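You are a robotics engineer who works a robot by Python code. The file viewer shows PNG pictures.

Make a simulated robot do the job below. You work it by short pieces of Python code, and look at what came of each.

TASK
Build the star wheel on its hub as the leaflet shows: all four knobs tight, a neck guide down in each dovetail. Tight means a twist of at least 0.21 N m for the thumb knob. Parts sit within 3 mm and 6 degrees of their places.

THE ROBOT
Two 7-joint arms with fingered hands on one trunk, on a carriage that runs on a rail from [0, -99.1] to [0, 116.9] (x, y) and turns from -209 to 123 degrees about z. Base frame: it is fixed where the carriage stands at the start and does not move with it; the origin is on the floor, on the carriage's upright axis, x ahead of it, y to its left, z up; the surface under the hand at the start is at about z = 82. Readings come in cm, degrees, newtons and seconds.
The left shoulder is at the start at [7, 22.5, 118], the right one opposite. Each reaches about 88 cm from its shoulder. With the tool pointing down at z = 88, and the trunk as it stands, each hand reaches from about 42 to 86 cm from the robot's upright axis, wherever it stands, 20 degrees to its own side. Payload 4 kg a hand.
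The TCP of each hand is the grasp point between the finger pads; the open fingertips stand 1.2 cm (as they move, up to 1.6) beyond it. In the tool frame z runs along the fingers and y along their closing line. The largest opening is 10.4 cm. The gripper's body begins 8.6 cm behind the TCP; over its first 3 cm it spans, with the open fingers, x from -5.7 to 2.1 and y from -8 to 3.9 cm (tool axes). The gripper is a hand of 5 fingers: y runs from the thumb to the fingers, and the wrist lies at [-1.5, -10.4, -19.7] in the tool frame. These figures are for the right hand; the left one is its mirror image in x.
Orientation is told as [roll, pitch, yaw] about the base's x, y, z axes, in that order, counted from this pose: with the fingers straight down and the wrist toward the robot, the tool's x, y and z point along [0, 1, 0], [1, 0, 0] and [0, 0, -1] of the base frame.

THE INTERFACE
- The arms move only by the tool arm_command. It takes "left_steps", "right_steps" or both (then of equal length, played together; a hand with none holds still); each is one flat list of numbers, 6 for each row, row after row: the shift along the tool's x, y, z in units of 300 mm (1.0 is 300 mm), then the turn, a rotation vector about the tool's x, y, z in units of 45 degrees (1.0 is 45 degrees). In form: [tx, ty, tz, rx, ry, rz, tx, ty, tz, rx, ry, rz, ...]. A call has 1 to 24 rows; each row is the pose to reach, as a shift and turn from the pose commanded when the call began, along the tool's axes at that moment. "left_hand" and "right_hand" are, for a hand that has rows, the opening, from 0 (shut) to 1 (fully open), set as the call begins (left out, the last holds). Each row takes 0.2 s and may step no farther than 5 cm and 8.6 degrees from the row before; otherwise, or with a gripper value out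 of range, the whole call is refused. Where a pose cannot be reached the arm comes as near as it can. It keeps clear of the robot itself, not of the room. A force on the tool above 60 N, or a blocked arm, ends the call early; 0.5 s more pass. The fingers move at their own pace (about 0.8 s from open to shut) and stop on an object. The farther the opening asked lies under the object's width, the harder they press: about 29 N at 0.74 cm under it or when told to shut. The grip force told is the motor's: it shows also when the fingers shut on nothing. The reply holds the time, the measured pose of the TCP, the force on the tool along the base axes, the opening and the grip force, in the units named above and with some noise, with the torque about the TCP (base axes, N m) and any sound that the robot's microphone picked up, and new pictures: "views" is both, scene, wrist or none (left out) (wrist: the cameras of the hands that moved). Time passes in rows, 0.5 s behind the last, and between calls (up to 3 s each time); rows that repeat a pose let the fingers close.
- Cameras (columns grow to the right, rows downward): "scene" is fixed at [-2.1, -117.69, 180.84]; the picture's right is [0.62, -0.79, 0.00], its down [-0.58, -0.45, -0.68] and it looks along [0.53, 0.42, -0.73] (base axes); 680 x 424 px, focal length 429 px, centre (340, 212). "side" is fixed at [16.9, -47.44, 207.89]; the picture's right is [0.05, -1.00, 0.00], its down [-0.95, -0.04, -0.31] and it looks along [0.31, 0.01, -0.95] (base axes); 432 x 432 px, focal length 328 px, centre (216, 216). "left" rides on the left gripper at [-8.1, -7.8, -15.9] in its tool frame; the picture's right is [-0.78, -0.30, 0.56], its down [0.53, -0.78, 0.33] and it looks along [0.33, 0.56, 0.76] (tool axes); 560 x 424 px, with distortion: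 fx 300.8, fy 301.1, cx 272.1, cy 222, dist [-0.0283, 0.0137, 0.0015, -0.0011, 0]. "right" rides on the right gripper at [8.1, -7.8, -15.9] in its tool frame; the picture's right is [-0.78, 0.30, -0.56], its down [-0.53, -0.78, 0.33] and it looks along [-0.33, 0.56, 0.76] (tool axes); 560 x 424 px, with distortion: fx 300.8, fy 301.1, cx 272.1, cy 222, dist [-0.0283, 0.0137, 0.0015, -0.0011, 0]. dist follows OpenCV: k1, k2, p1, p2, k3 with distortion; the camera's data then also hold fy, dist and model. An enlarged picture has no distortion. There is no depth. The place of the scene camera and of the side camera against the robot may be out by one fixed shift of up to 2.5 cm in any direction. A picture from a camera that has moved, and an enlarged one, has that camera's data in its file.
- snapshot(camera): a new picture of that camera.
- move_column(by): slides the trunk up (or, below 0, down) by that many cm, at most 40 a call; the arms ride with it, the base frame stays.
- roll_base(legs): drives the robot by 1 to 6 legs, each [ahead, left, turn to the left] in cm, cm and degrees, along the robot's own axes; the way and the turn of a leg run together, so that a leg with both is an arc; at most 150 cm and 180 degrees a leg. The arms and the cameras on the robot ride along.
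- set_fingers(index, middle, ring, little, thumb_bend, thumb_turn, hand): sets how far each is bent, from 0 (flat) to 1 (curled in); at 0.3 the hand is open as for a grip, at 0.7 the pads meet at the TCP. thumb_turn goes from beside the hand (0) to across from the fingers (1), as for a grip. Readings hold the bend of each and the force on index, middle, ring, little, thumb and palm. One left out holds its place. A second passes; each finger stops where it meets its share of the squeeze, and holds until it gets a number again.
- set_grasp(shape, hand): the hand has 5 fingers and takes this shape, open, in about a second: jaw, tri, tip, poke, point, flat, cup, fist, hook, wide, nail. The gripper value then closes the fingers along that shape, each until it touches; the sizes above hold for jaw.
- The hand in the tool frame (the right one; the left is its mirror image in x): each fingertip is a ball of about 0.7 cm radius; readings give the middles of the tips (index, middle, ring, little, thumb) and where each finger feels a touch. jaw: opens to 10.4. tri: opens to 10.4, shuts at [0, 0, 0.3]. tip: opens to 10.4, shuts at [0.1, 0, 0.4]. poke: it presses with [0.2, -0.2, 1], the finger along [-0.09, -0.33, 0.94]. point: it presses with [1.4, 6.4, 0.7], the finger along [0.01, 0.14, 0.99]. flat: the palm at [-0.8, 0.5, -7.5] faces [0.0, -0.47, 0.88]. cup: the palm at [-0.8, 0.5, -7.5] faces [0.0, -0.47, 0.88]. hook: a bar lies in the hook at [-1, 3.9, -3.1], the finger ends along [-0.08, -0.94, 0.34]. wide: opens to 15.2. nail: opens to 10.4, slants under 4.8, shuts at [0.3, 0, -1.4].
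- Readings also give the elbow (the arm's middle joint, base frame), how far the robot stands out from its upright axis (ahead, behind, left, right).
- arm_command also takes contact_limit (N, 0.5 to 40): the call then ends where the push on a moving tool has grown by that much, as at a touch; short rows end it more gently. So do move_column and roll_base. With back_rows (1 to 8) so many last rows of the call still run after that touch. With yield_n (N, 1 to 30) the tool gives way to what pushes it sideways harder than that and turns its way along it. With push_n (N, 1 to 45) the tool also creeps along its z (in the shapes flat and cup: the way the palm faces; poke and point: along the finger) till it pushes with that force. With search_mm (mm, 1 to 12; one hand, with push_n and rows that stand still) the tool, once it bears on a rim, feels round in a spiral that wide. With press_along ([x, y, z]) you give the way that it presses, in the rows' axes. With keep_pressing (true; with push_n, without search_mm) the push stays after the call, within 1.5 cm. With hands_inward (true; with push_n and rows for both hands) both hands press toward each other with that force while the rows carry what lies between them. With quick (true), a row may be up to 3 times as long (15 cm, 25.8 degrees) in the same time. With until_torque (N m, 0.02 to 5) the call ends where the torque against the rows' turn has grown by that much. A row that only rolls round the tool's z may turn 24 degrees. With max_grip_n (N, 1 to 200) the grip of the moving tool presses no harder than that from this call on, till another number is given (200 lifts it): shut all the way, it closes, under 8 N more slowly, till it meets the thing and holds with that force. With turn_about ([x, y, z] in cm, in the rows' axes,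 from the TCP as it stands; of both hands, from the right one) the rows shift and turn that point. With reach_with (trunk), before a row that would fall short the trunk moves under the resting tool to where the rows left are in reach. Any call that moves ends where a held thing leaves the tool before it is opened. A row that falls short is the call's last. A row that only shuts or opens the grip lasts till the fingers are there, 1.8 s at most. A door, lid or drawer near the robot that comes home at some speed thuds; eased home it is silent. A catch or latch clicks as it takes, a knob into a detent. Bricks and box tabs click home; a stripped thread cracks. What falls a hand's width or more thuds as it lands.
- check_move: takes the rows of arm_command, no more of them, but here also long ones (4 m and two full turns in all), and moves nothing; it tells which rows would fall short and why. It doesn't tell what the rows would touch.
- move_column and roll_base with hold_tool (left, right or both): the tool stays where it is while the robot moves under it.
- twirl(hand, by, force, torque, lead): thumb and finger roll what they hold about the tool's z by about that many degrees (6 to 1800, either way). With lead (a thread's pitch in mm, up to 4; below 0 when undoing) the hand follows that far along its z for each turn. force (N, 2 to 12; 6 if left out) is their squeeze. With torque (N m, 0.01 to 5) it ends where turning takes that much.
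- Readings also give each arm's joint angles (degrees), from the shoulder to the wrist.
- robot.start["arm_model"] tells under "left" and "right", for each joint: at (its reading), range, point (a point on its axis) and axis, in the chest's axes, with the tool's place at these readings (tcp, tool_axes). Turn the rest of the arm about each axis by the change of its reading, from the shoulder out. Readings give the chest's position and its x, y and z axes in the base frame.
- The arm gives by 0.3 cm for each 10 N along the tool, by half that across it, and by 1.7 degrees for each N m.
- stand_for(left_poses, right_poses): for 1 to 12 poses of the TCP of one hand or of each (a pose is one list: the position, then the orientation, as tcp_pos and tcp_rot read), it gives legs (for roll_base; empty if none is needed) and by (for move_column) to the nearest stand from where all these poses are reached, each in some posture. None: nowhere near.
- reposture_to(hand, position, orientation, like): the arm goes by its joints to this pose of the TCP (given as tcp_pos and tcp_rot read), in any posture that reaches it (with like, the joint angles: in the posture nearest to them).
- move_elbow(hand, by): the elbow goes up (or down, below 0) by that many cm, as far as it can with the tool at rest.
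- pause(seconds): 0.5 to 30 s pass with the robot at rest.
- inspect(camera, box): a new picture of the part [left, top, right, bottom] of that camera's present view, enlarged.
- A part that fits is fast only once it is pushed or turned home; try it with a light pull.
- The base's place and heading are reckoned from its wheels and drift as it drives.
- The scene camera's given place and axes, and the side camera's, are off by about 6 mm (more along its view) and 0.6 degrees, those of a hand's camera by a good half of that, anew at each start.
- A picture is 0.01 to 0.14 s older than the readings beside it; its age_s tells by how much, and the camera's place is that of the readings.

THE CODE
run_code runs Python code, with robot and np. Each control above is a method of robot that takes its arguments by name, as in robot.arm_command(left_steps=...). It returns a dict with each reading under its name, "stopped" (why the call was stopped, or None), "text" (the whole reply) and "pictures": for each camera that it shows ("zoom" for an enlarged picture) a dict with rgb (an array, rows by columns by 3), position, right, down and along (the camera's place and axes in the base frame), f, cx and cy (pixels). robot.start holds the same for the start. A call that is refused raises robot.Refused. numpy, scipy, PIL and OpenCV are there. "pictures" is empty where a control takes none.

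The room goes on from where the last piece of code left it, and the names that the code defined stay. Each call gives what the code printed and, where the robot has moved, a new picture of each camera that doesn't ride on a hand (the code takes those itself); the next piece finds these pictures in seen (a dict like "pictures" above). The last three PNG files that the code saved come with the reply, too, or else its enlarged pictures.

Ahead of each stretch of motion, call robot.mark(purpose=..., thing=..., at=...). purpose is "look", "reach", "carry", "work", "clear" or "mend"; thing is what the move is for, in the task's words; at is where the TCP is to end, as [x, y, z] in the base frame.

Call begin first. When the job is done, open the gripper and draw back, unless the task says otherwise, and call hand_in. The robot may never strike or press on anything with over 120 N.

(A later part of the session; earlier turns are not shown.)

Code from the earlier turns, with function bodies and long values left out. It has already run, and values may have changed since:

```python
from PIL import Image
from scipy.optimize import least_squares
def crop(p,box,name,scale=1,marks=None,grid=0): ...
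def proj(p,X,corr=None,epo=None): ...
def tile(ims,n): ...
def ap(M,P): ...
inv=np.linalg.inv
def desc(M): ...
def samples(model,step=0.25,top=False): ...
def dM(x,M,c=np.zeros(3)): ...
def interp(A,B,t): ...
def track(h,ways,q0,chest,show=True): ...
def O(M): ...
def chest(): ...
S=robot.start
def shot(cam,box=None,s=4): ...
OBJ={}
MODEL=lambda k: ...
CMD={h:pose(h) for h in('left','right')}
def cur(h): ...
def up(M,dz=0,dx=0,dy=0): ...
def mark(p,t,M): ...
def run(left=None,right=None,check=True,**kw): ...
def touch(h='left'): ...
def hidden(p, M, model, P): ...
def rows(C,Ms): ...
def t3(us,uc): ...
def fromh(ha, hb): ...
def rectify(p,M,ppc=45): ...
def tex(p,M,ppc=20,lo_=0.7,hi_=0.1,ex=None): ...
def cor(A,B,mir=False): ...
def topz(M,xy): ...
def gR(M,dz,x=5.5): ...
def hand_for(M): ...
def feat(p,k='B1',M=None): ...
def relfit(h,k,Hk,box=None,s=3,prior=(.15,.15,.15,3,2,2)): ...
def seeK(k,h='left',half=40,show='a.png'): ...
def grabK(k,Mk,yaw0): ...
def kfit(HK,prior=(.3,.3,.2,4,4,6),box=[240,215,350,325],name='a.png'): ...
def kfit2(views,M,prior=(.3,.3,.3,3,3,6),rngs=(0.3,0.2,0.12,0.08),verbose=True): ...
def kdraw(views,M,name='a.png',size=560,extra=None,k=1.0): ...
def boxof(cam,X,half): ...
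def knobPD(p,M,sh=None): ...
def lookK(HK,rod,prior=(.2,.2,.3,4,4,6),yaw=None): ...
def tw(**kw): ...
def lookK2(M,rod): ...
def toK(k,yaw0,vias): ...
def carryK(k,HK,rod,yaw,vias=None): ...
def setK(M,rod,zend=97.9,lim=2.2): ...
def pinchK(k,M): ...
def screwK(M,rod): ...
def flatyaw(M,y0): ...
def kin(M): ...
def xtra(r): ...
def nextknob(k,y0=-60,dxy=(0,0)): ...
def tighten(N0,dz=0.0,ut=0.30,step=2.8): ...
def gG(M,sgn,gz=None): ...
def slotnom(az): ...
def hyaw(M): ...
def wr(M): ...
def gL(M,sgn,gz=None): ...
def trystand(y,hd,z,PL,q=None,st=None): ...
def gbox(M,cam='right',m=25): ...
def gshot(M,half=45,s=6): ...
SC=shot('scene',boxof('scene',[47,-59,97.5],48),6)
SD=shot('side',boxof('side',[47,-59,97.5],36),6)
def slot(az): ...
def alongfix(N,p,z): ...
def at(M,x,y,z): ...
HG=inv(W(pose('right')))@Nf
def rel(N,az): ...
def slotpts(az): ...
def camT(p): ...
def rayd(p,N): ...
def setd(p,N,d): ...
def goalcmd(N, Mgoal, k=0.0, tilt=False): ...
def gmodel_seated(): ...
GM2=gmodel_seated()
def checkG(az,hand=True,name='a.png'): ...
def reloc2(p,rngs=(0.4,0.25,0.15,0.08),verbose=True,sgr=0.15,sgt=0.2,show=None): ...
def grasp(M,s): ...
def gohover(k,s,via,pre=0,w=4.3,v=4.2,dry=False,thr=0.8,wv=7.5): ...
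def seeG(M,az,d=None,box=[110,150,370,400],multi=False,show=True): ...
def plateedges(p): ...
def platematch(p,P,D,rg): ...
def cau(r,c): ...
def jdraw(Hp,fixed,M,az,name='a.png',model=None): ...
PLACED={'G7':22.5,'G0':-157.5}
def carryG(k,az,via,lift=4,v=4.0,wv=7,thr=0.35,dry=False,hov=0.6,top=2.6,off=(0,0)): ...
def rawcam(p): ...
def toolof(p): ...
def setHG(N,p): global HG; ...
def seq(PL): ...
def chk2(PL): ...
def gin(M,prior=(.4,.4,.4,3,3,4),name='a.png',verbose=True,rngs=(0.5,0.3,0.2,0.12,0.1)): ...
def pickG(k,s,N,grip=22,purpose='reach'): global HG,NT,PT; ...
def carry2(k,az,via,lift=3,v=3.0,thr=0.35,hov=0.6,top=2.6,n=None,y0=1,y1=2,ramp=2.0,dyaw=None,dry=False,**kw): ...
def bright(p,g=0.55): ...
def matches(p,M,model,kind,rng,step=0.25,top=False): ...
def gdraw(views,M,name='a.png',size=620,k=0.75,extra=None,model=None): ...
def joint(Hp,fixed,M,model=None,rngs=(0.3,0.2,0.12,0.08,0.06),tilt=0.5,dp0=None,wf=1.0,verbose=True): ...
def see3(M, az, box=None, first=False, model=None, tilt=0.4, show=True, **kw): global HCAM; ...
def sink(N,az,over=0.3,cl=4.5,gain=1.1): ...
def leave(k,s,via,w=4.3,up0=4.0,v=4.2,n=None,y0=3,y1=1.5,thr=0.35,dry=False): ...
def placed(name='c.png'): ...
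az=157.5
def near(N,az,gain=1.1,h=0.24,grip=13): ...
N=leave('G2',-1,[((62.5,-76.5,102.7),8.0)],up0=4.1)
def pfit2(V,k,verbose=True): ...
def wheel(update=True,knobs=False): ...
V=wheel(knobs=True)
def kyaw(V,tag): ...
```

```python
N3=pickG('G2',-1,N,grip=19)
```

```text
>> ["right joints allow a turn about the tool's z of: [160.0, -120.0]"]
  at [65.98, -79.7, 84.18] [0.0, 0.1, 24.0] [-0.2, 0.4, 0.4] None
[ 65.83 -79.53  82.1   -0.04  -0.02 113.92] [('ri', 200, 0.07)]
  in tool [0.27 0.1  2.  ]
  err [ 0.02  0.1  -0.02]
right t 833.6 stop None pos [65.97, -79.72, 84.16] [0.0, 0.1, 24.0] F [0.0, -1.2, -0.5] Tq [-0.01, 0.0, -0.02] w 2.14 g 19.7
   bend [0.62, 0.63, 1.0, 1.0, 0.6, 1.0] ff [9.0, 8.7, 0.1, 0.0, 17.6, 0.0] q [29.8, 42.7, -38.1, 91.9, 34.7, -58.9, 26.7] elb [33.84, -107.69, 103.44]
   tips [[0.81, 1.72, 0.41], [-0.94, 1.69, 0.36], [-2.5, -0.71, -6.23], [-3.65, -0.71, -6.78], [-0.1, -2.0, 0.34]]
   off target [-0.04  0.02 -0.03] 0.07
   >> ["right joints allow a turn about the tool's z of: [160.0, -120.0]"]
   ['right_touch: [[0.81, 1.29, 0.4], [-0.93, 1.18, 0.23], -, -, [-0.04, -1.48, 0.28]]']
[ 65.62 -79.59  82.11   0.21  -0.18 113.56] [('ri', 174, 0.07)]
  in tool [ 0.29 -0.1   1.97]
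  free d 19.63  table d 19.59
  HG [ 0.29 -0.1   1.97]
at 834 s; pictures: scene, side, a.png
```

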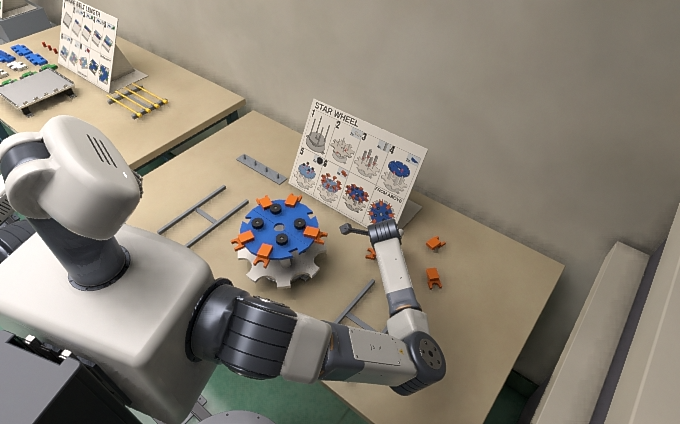

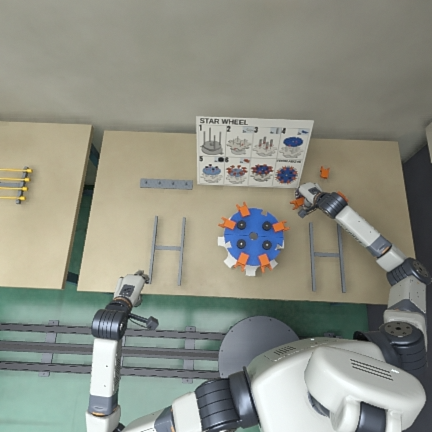

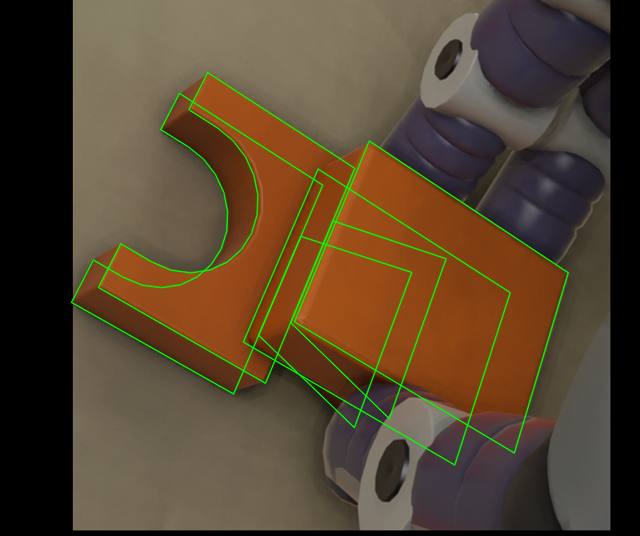

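```python
az=112.5
out=carry2('G2',az,[((62,-76,102.9),6.5)],v=3.1,top=2.7,lift=4,thr=0.3)
```

```text
23 max turn 0.1 [(0.51, 'K4', 41, [-1.5, -1.5, 0.7]), (0.62, 'B1', 42, [0.2, 1.0, 2.0]), (1.43, 'K2', 18, [3.6, -1.8, 2.0]), (1.46, 'K3', 25, [1.5, 1.2, 2.0]), (1.65, 'rodNL', 36, [-1.5, -1.0, 1.1])]
right t 838.5 stop None pos [43.96, -50.8, 100.05] [0.1, -0.2, 22.3] F [0.3, -0.4, -1.1] Tq [-0.01, -0.02, -0.01] w 2.14 g 18.6
   bend [0.62, 0.63, 1.0, 1.0, 0.6, 1.0] ff [9.0, 8.5, 0.1, 0.0, 17.5, 0.0] q [64.2, 10.7, -74.7, 110.2, 30.4, -102.9, 78.4] elb [43.67, -85.6, 111.0]
   tips [[0.81, 1.72, 0.41], [-0.94, 1.7, 0.31], [-2.49, -0.49, -6.42], [-3.65, -0.42, -7.19], [-0.1, -2.0, 0.34]]
   off target [ 0.12 -0.14 -0.06] 0.23
   >> ["right joints allow a turn about the tool's z of: [90.0, -240.0]"]
   ['right_touch: [[0.83, 1.25, 0.37], [-0.91, 1.34, 0.28], -, -, [0.0, -1.55, 0.27]]']
  cam [ 0.04 -0.04  0.  ] [-0.03  0.17  0.06] plate 192 0.12 [('ri', 183, 0.04)] d 19.60
  vs slot: radial -0.036 lateral -0.091 above seat 1.519  rpy [-0.02 -0.12 -0.17]
  cam [-0.   -0.05 -0.1 ] [-0.01  0.2   0.04] plate 183 0.11 [('ri', 181, 0.06), ('sc', 79, 0.12), ('si', 148, 0.15)] d 19.64
  vs slot: radial -0.063 lateral -0.126 above seat 1.474  rpy [ 0.01  0.03 -0.28]
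at 839 s; pictures: scene, side, b.png, a.png
```

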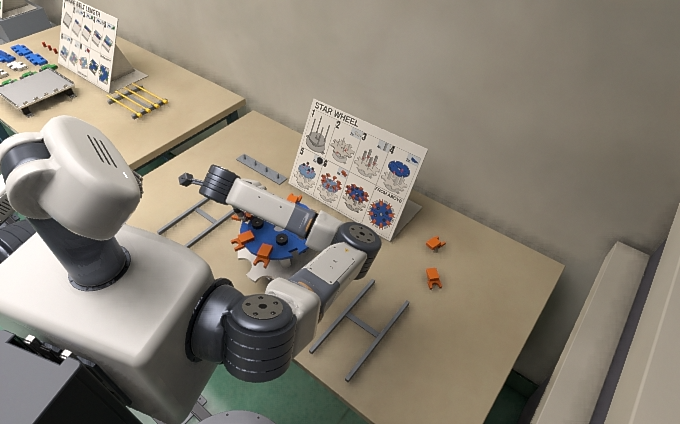

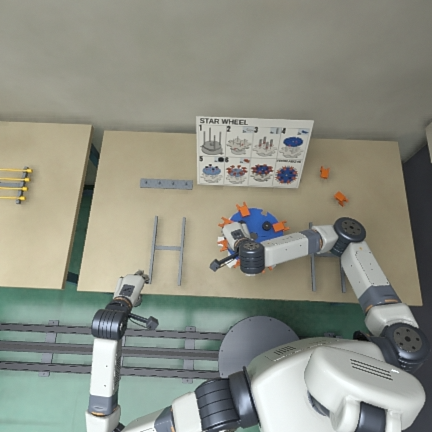

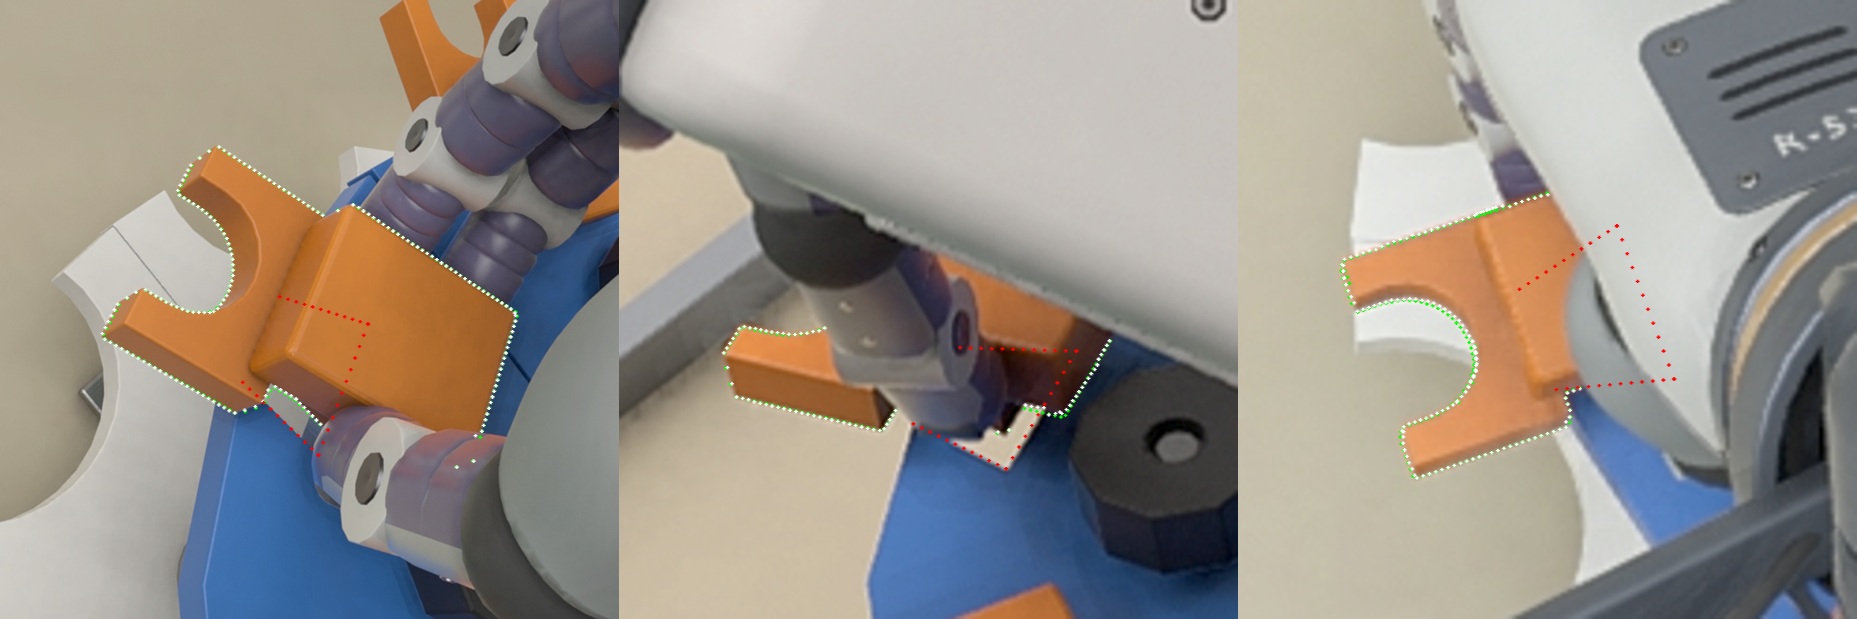

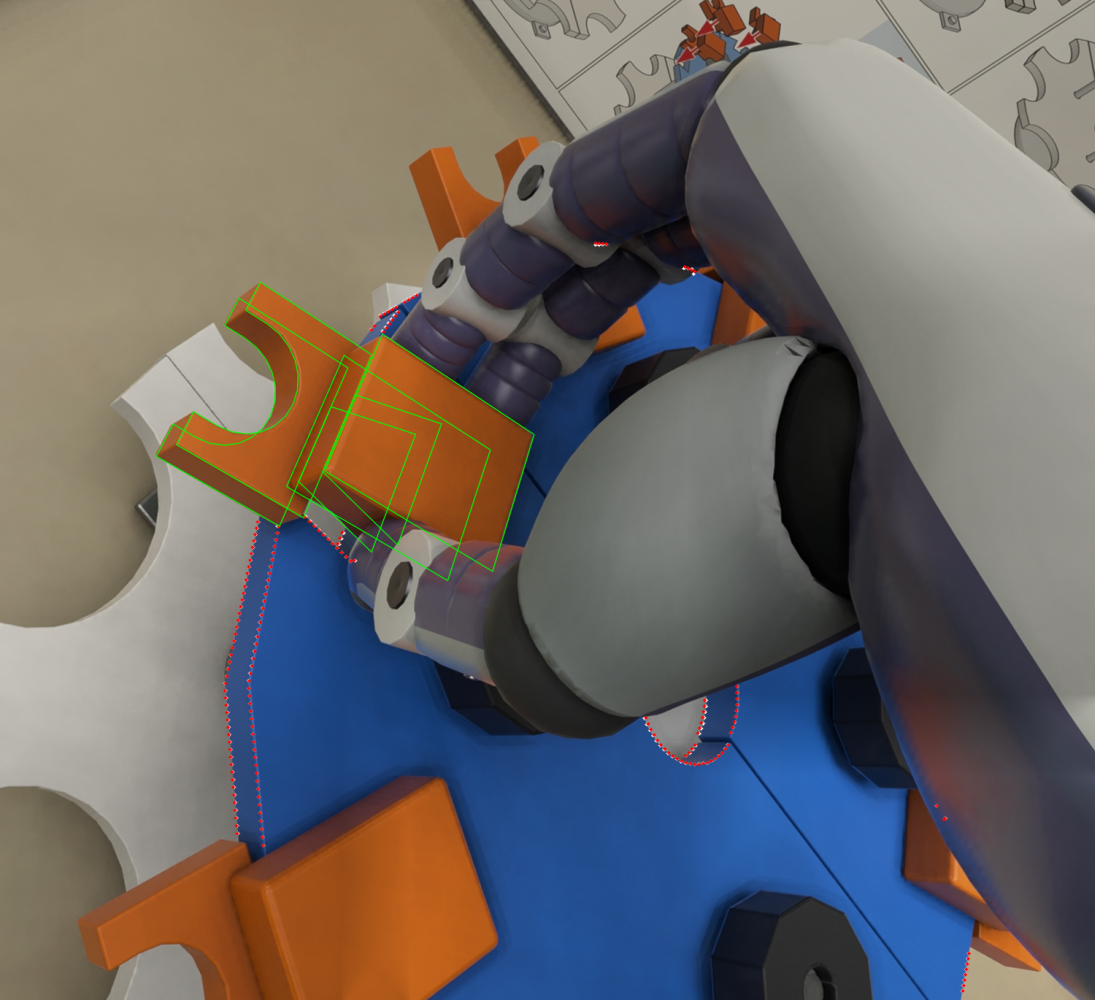

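```python
def sink(N,az,over=0.15,cl=5,gain=1.0,grip=9):
    a=cur('right'); D=inv(slot(az))@N; h=D[2,3]; z0=S['right_tcp_pos'][2]
    g=goalcmd(N,up(slot(az),h)); g[:2,3]=a[:2,3]+(g[:2,3]-a[:2,3])*gain
    gap=h-0.911; zs=[max(0,min(0.15,gap-0.25))]; z=zs[-1]
    while z<h+over-0.03: z=min(z+(0.15 if z<gap+0.15 else 0.22 if z<h-0.25 else 0.14),h+over); zs.append(z)
    Ms=[up(g,-z) for z in zs]
    mark('carry','neck guide',up(g,-h))
    r=run(right=Ms,contact_limit=cl,check=False,max_grip_n=grip); touch('right'); print('  rows',len(Ms),'went down %.2f of %.2f'%(z0-S['right_tcp_pos'][2],h))
    return see3(None,az,model=GM2,tilt=1.0)
N,D,pp=out
N,D,pp=sink(N,az)
```

```text
right t 840.8 stop None pos [43.72, -50.59, 98.74] [0.2, -0.4, 22.4] F [0.6, -0.4, 3.0] Tq [-0.07, 0.15, 0.02] w 2.07 g 9.3
   bend [0.64, 0.64, 1.0, 1.0, 0.61, 1.0] ff [2.2, 1.5, 0.0, 0.0, 4.8, 0.0] q [62.8, 10.7, -75.9, 109.7, 28.6, -101.5, 78.8] elb [43.61, -85.77, 110.34]
   tips [[0.97, 1.52, 0.4], [-0.89, 1.53, 0.34], [-2.45, -0.35, -6.52], [-3.65, -0.42, -7.19], [0.02, -1.74, 0.31]]
   off target [-0.03  0.11  0.28] 0.39
   >> ["right joints allow a turn about the tool's z of: [90.0, -240.0]"]
   ['right_touch: [[0.93, 1.29, 0.35], [-0.86, 1.31, 0.27], -, -, [-0.06, -1.47, 0.2]]']
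  rows 10 went down 1.31 of 1.47
  cam [ 0.03  0.03 -0.02] [-0.06  0.07  0.09] plate 153 0.11 [('ri', 174, 0.06)] d 19.60
  vs slot: radial 0.128 lateral 0.076 above seat 0.168  rpy [1.76 0.02 0.75]
  cam [-0.08 -0.02 -0.04] [-0.05  0.09  0.02] plate 150 0.11 [('ri', 171, 0.09), ('sc', 70, 0.24), ('si', 156, 0.14)] d 19.62
  vs slot: radial 0.086 lateral 0.051 above seat 0.104  rpy [1.81 0.85 0.58]
at 841 s; pictures: scene, side, b.png, a.png
```

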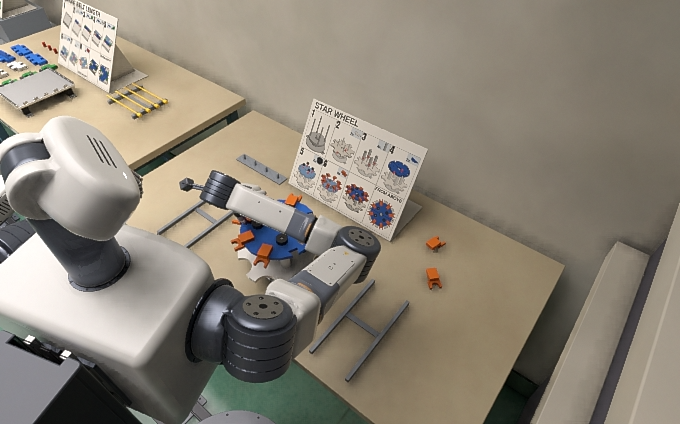

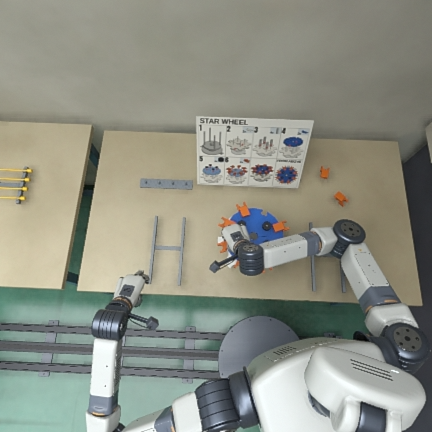

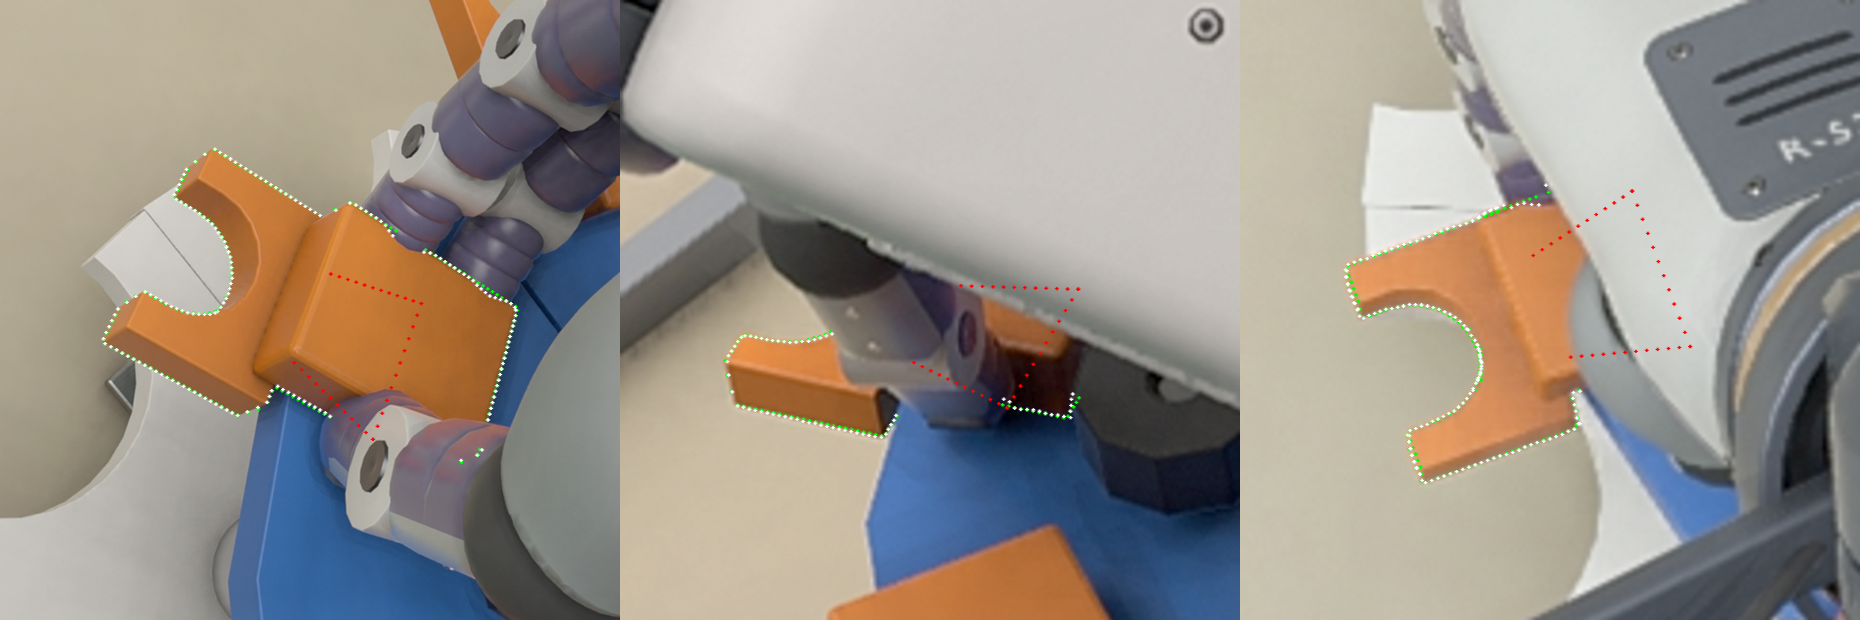

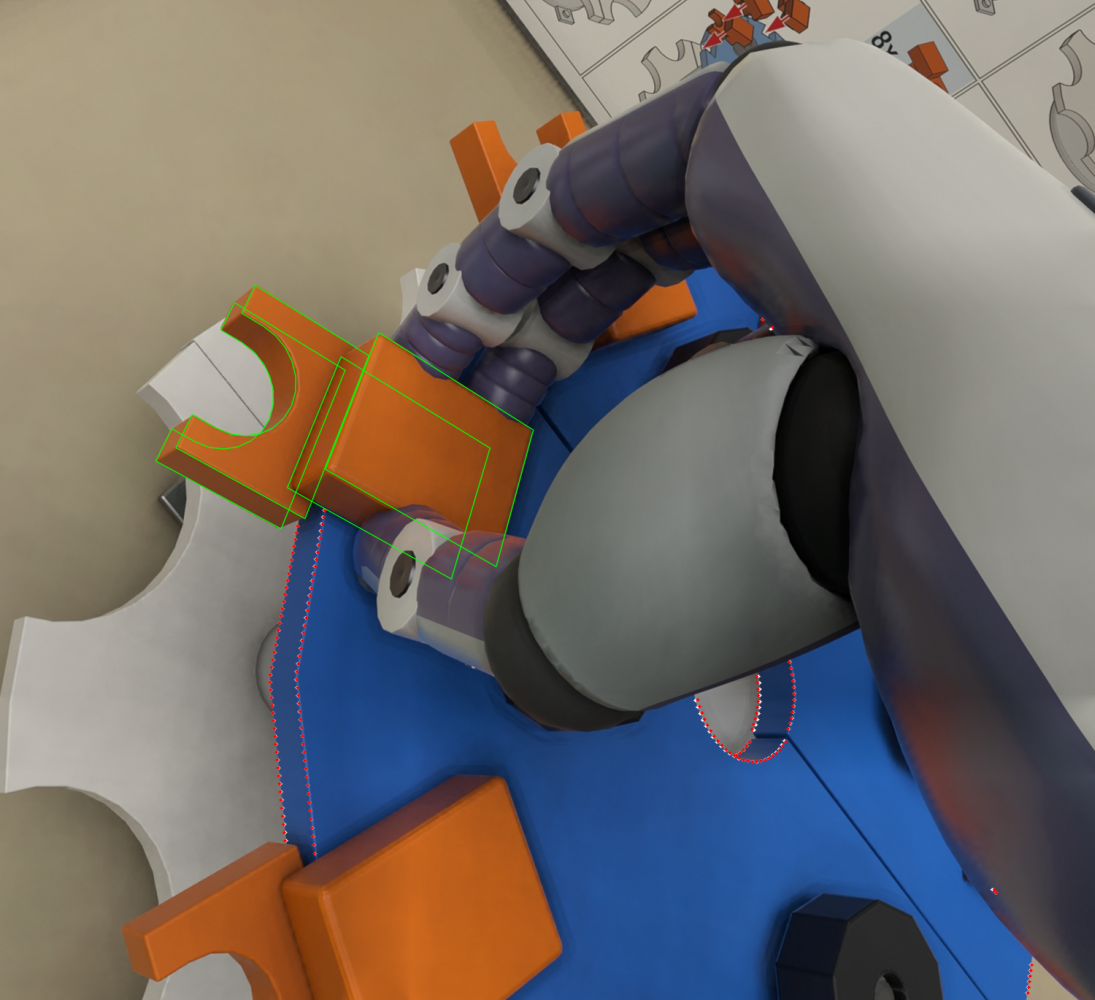

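```python
OBJ['G2']=slot(az); PLACED['G2']=az
N=leave('G4',1,[((60,-80,102.7),9.0)],up0=4.1)
if N is not None: V=wheel(); o=placed(); kyaw(V,'now')
```

```text
21 max turn 5.3 [(1.23, 'G2', 0, [0.7, 2.8, 0.4]), (1.36, 'K4', 1, [-0.0, -2.8, 0.2]), (1.75, 'K3', 3, [-1.0, 2.8, 0.4]), (1.8, 'G5', 0, [-1.0, 2.8, 0.4]), (1.93, 'K3', 0, [0.7, 2.8, 0.4])]
right t 846.5 stop None pos [69.05, -95.03, 87.5] [-0.2, 0.1, -43.1] F [0.6, -0.7, 0.3] Tq [-0.01, -0.02, -0.01] w 4.38 g 0.0
   bend [0.54, 0.54, 0.95, 0.96, 0.52, 1.0] ff [0.0, 0.0, 0.0, 0.1, 0.0, 0.0] q [49.0, 54.6, -61.8, 88.3, 30.6, -84.7, 94.7] elb [37.93, -111.03, 111.95]
   tips [[0.83, 2.83, 0.42], [-0.85, 2.77, 0.38], [-2.45, -0.74, -5.64], [-3.67, -0.78, -6.18], [-0.01, -2.9, 0.32]]
   off target [-0.09  0.15  0.03] 0.26
   >> ["right joints allow a turn about the tool's z of: [100.0, -160.0]"]
[  68.79  -95.64   82.12   -0.01    0.02 -133.4 ] [('ri', 135, 0.04)]
  vs map [-0.06 -0.17 -0.03] tool by picture [ 68.93 -95.1   87.51] by reading [ 68.93 -95.13  87.5 ]
B1 [ 46.99 -59.06  97.56   0.1    0.2  179.29] -> [ 46.99 -59.04  97.56   0.08   0.18 179.55] [310, 306]
B2 [ 47.01 -58.99  97.55  -0.05   0.02  -0.84] -> [ 47.01 -58.99  97.55  -0.05   0.13  -0.81] [233, 247]
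G7 22.5 2  vs slot: radial 0.021 lateral 0.013 above seat 0.039  rpy [ 0.29  0.61 -0.08]
G0 -157.5 2  vs slot: radial -0.071 lateral -0.026 above seat 0.013  rpy [ 0.    0.48 -0.8 ]
G1 -67.5 2  vs slot: radial -0.077 lateral -0.057 above seat 0.013  rpy [-0.03  0.34 -0.23]
G5 67.5 2  vs slot: radial -0.019 lateral 0.053 above seat 0.000  rpy [-0.08  0.55  0.02]
G6 157.5 2  vs slot: radial -0.088 lateral -0.054 above seat 0.018  rpy [0.08 0.39 0.21]
G2 112.5 2  vs slot: radial 0.065 lateral -0.042 above seat 0.013  rpy [0.01 0.35 0.19]
now [('K1', np.float64(5.8), np.float64(97.58)), ('K2', np.float64(31.9), np.float64(97.59)), ('K3', np.float64(5.4), np.float64(97.58)), ('K4', np.float64(-1.0), np.float64(97.59))]
at 847 s; pictures: scene, side, a.png, c.png
```

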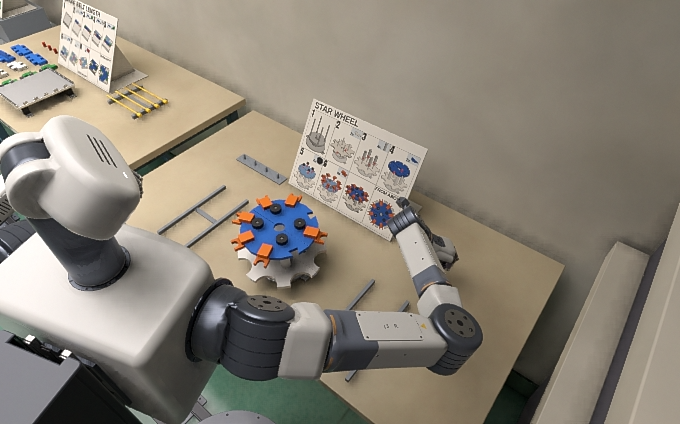

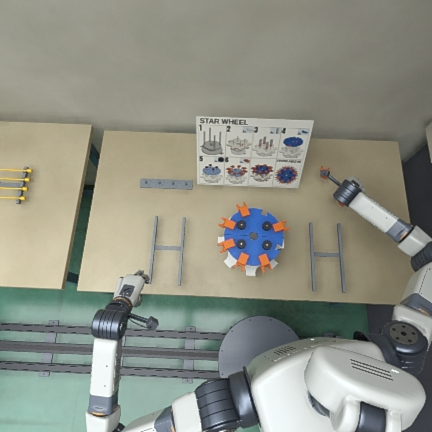

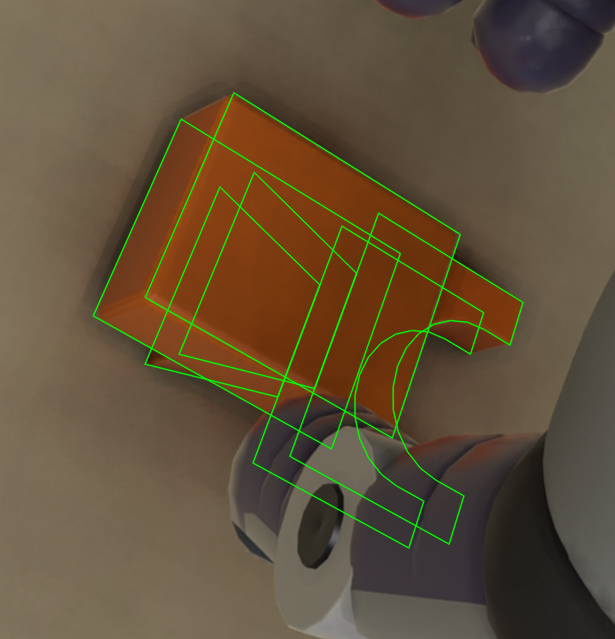

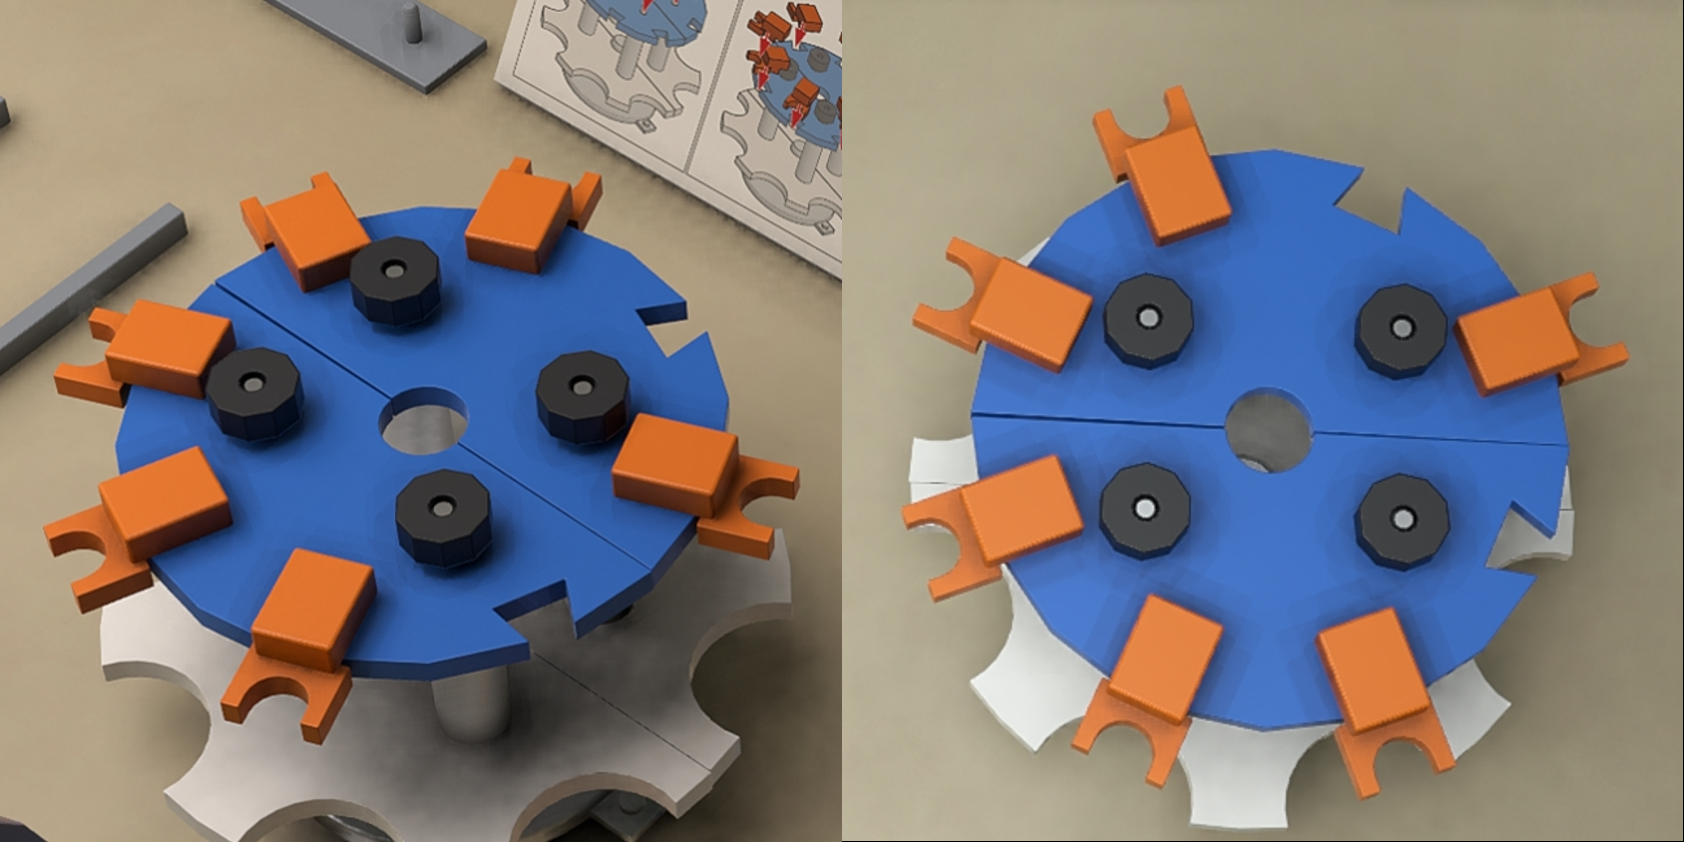

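```python
N3=pickG('G4',1,N,grip=19)
az=-112.5
if N3 is not None:
    tgt=up(slot(az),1.5)@inv(HG); track('right',[O(up(cur('right'),4)),O(at(interp(cur('right'),tgt,0.6),52,-77,101.8)),O(up(tgt,1.8)),O(tgt),O(up(tgt,-1.5))],S['right_joint angles'],chest())
    print(robot.check_move(right_steps=rows(CMD['right'],[O(up(cur('right'),4)),O(at(interp(cur('right'),tgt,0.6),52,-77,101.8)),O(up(tgt,1.8)),O(tgt),O(up(tgt,-1.5)),O(up(tgt,3))]))['text'])
```

```text
>> ["right joints allow a turn about the tool's z of: [90.0, -70.0]"]
  at [68.98, -95.44, 84.1] [-0.1, 0.1, -42.9] [0.2, -0.4, 0.5] None
[  68.74  -95.74   82.1     0.04    0.04 -133.21] [('ri', 126, 0.06)]
  in tool [-0.26  0.07  2.09]
  err [-0.01  0.07  0.07]
right t 850.0 stop None pos [69.04, -95.5, 84.13] [-0.3, 0.1, -43.1] F [0.6, 0.0, 0.9] Tq [-0.01, -0.01, 0.02] w 2.09 g 18.7
   bend [0.63, 0.63, 1.0, 1.0, 0.59, 1.0] ff [8.0, 9.8, 0.1, 0.0, 17.7, 0.1] q [46.4, 53.0, -62.3, 84.8, 28.5, -80.8, 95.8] elb [37.32, -110.68, 110.53]
   tips [[0.73, 1.72, 0.34], [-0.81, 1.58, 0.34], [-2.41, -0.75, -6.28], [-3.57, -0.76, -6.94], [0.12, -2.17, 0.33]]
   off target [-0.03 -0.07  0.02] 0.29
   >> ["right joints allow a turn about the tool's z of: [90.0, -70.0]"]
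   ['right_touch: [[0.89, 1.17, 0.32], [-0.85, 1.16, 0.4], -, -, [0.01, -1.56, 0.33]]']
[  68.81  -95.67   82.05    0.01    0.03 -133.69] [('ri', 91, 0.03)]
  in tool [-0.24 -0.11  2.15]
  free d 20.23  table d 20.13
  HG [-0.24 -0.11  2.15]
[ 69.06 -95.45  88.12  -0.13   0.06 -43.15] [ 50.  56. -63.  89.  32. -85.  95.] err 0.0 elbow [  38. -112.  113.]
[ 52.1  -76.92 101.8   -0.18  -0.1  -30.7 ] [ 104.   42. -113.  125.   63.  -98.  131.] err 0.0 elbow [  45. -103.  131.]
[ 43.67 -67.26 102.1   -0.23  -0.19 -22.39] [ 108.   21. -114.  127.   73.  -97.  146.] err 0.0 elbow [ 46. -91. 134.]
[ 43.67 -67.26 100.3   -0.23  -0.19 -22.39] [ 105.   21. -114.  126.   69.  -98.  146.] err 0.0 elbow [ 47. -91. 132.]
[ 43.67 -67.26  98.8   -0.23  -0.19 -22.39] [ 104.   20. -116.  126.   68.  -96.  148.] err 0.0 elbow [ 47. -90. 132.]
every row is in reach
right fingertips at the last pose, as now bent (base frame): [[45.5, -67.1, 103.0], [44.9, -68.5, 102.9], [42.1, -69.2, 109.5], [41.6, -70.2, 110.1], [41.9, -66.3, 102.9]]
at 850 s; pictures: scene, side, a.png
```

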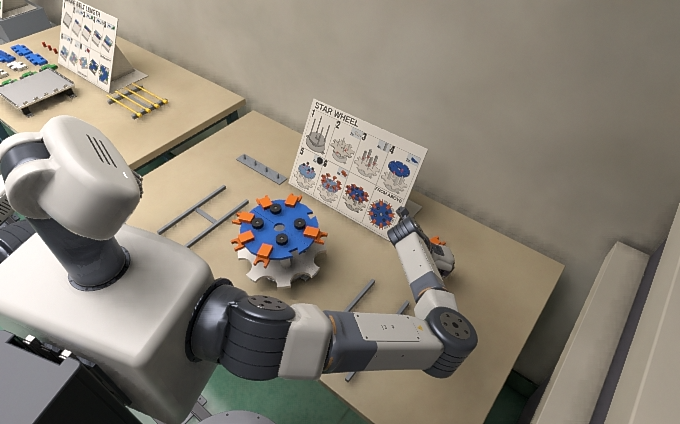

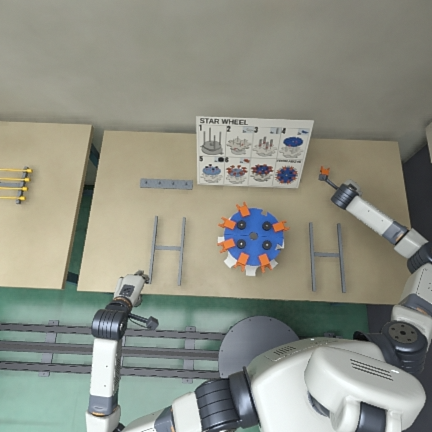

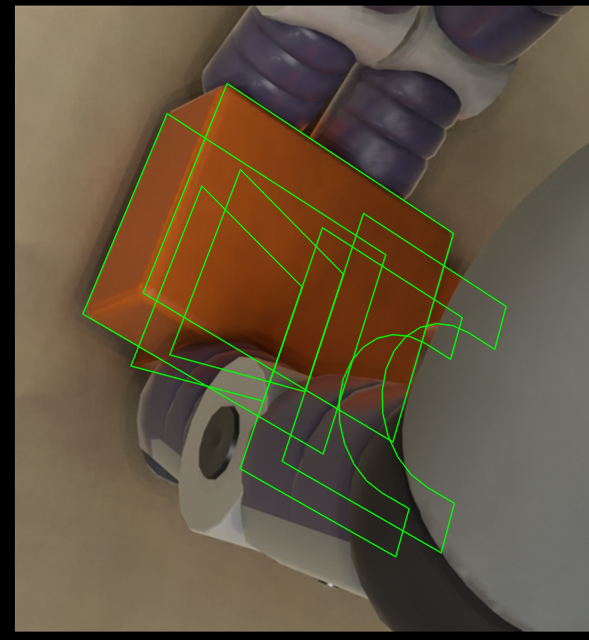

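```python
BOX=[90,130,400,424]
out=carry2('G4',az,[((53.5,-79,102.4),8.0)],v=2.9,top=2.0,lift=2.5)
```

```text
22 max turn 1.3 [(0.56, 'K1', 39, [1.5, -1.4, 0.8]), (0.62, 'B1', 40, [-1.0, 0.8, 2.2]), (1.83, 'rodNR', 40, [1.5, -1.4, 0.8]), (1.93, 'B2', 40, [0.7, 2.2, 0.4]), (2.38, 'G1', 40, [0.7, 2.2, 0.4])]
right t 854.6 stop None pos [43.87, -67.26, 100.23] [0.1, -0.1, -22.7] F [-0.7, 0.2, -0.3] Tq [0.02, -0.01, 0.0] w 2.07 g 18.8
   bend [0.63, 0.63, 1.0, 1.0, 0.59, 1.0] ff [7.1, 10.8, 0.0, 0.0, 17.9, 0.0] q [97.0, 23.3, -107.3, 126.2, 64.7, -104.6, 143.6] elb [47.51, -92.04, 128.45]
   tips [[0.73, 1.72, 0.34], [-0.87, 1.53, 0.49], [-2.5, -0.41, -6.61], [-3.66, -0.51, -7.11], [-0.13, -2.1, 0.23]]
   off target [ 0.2   0.   -0.08] 0.34
   >> ["right joints allow a turn about the tool's z of: [30.0, -100.0]"]
   ['right_touch: [[0.79, 1.26, 0.3], [-0.93, 1.18, 0.35], -, -, [-0.15, -1.6, 0.22]]']
  cam [-0.09 -0.    0.05] [0.02 0.16 0.11] plate 243 0.06 [('ri', 100, 0.06)] d 20.31
  vs slot: radial -0.259 lateral 0.053 above seat 1.420  rpy [-0.38  0.68  0.19]
  cam [-0.14  0.02  0.01] [0.03 0.19 0.11] plate 242 0.07 [('ri', 98, 0.05), ('sc', 140, 0.21)] d 20.21
  vs slot: radial -0.310 lateral -0.005 above seat 1.513  rpy [-0.48  0.88  0.08]
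at 855 s; pictures: scene, side, b.png, a.png
```

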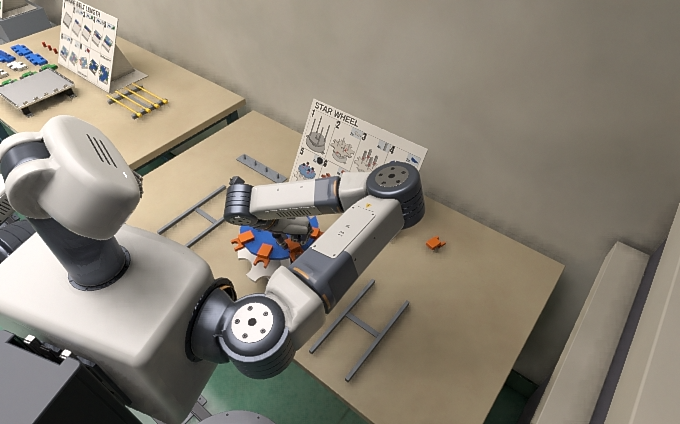

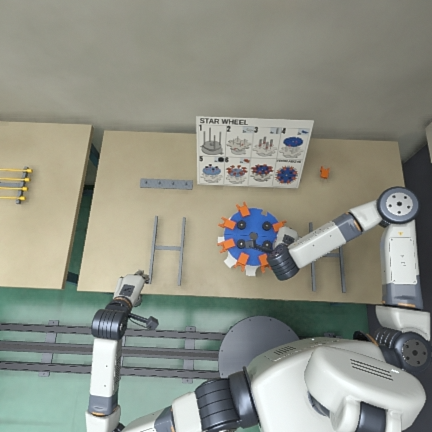

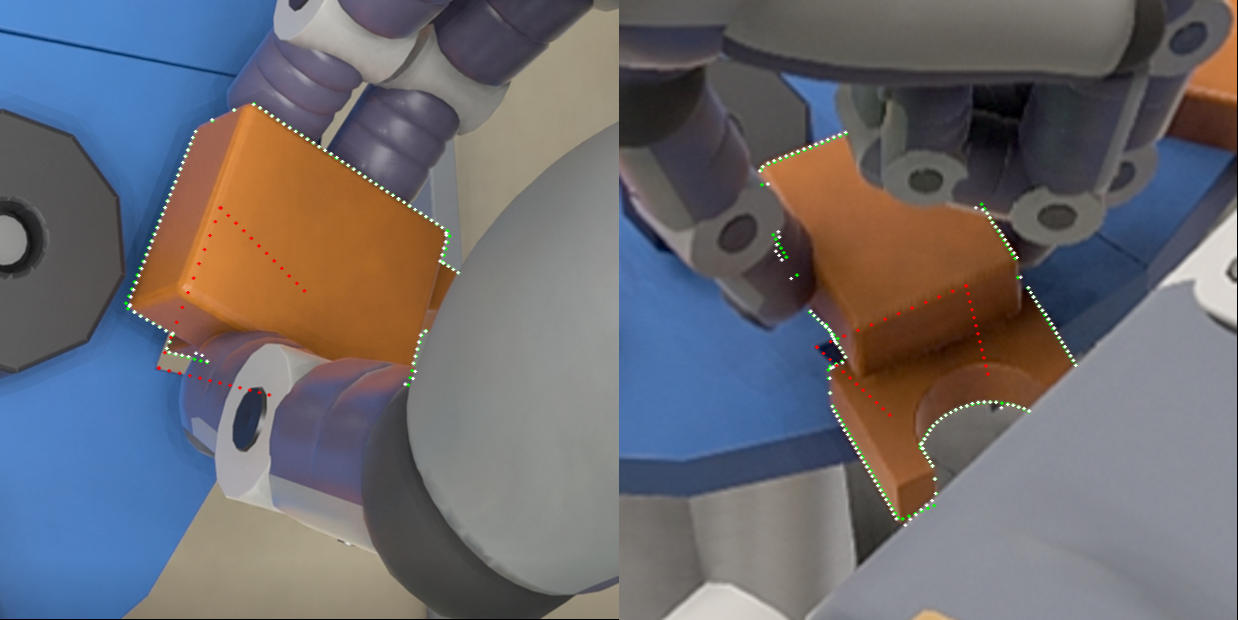

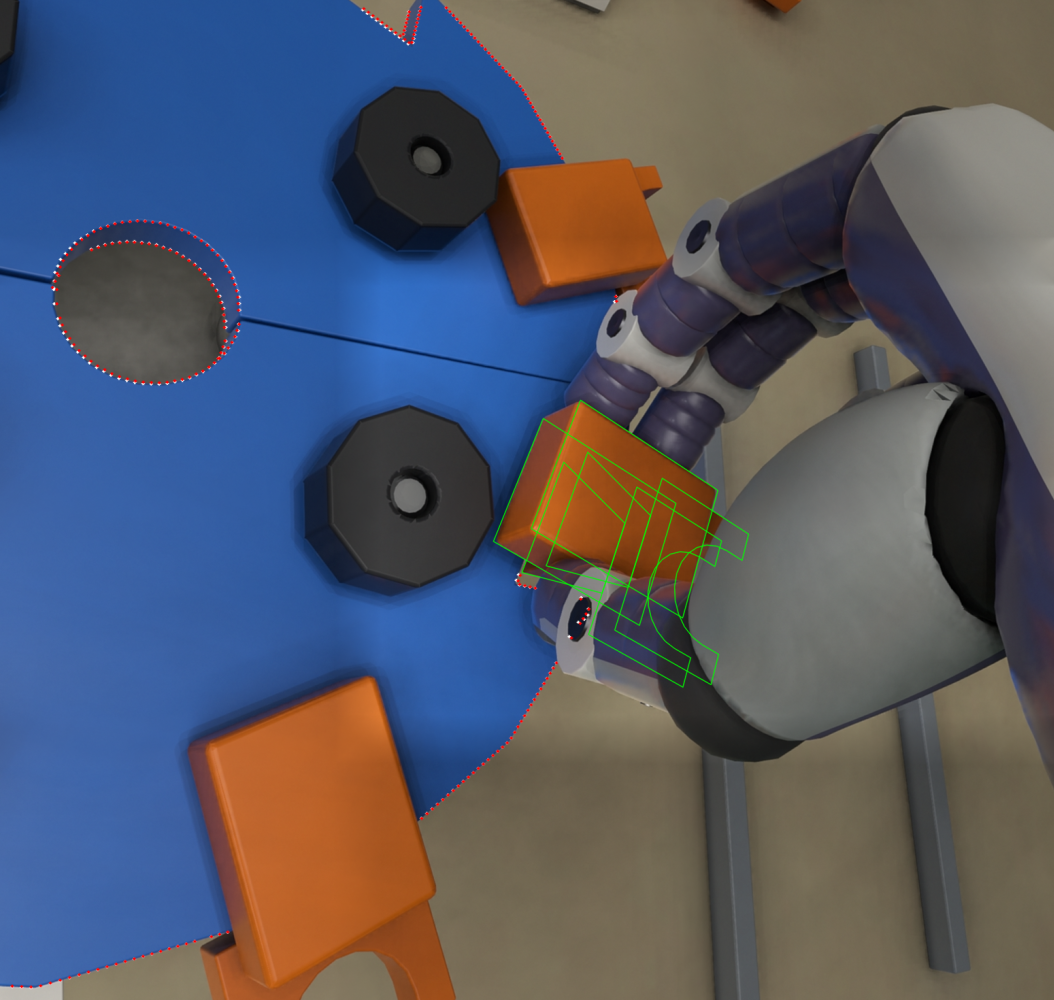

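```python
R0=9.2
N,D,pp=out
N,D,pp=near(N,az,gain=0.95,grip=10)
```

```text
right t 855.7 stop None pos [43.62, -67.28, 99.84] [0.1, 0.0, -22.7] F [-0.6, -0.5, -0.2] Tq [-0.03, 0.02, -0.01] w 2.18 g 10.2
   bend [0.63, 0.63, 1.0, 1.0, 0.59, 1.0] ff [4.2, 6.5, 0.0, 0.1, 10.6, 0.0] q [99.5, 22.3, -110.6, 126.4, 65.7, -101.6, 145.5] elb [47.73, -91.67, 129.98]
   tips [[0.81, 1.69, 0.39], [-0.87, 1.53, 0.49], [-2.5, -0.41, -6.61], [-3.66, -0.51, -7.11], [0.0, -2.22, 0.25]]
   off target [-0.02  0.24 -0.08] 0.14
   >> ["right joints allow a turn about the tool's z of: [30.0, -100.0]"]
   ['right_touch: [[0.83, 1.13, 0.38], [-0.97, 1.09, 0.34], -, -, [0.05, -1.72, 0.33]]']
  cam [-0.03  0.06  0.03] [0.04 0.3  0.08] plate 218 0.06 [('ri', 98, 0.05)] d 20.21
  vs slot: radial -0.116 lateral -0.131 above seat 1.088  rpy [-0.59  0.84  0.16]
  cam [-0.03  0.01 -0.04] [0.02 0.31 0.08] plate 215 0.08 [('ri', 96, 0.04), ('sc', 75, 0.11)] d 20.20
  vs slot: radial -0.120 lateral -0.162 above seat 1.097  rpy [-0.75  0.74 -0.04]
at 856 s; pictures: scene, side, b.png, a.png
```

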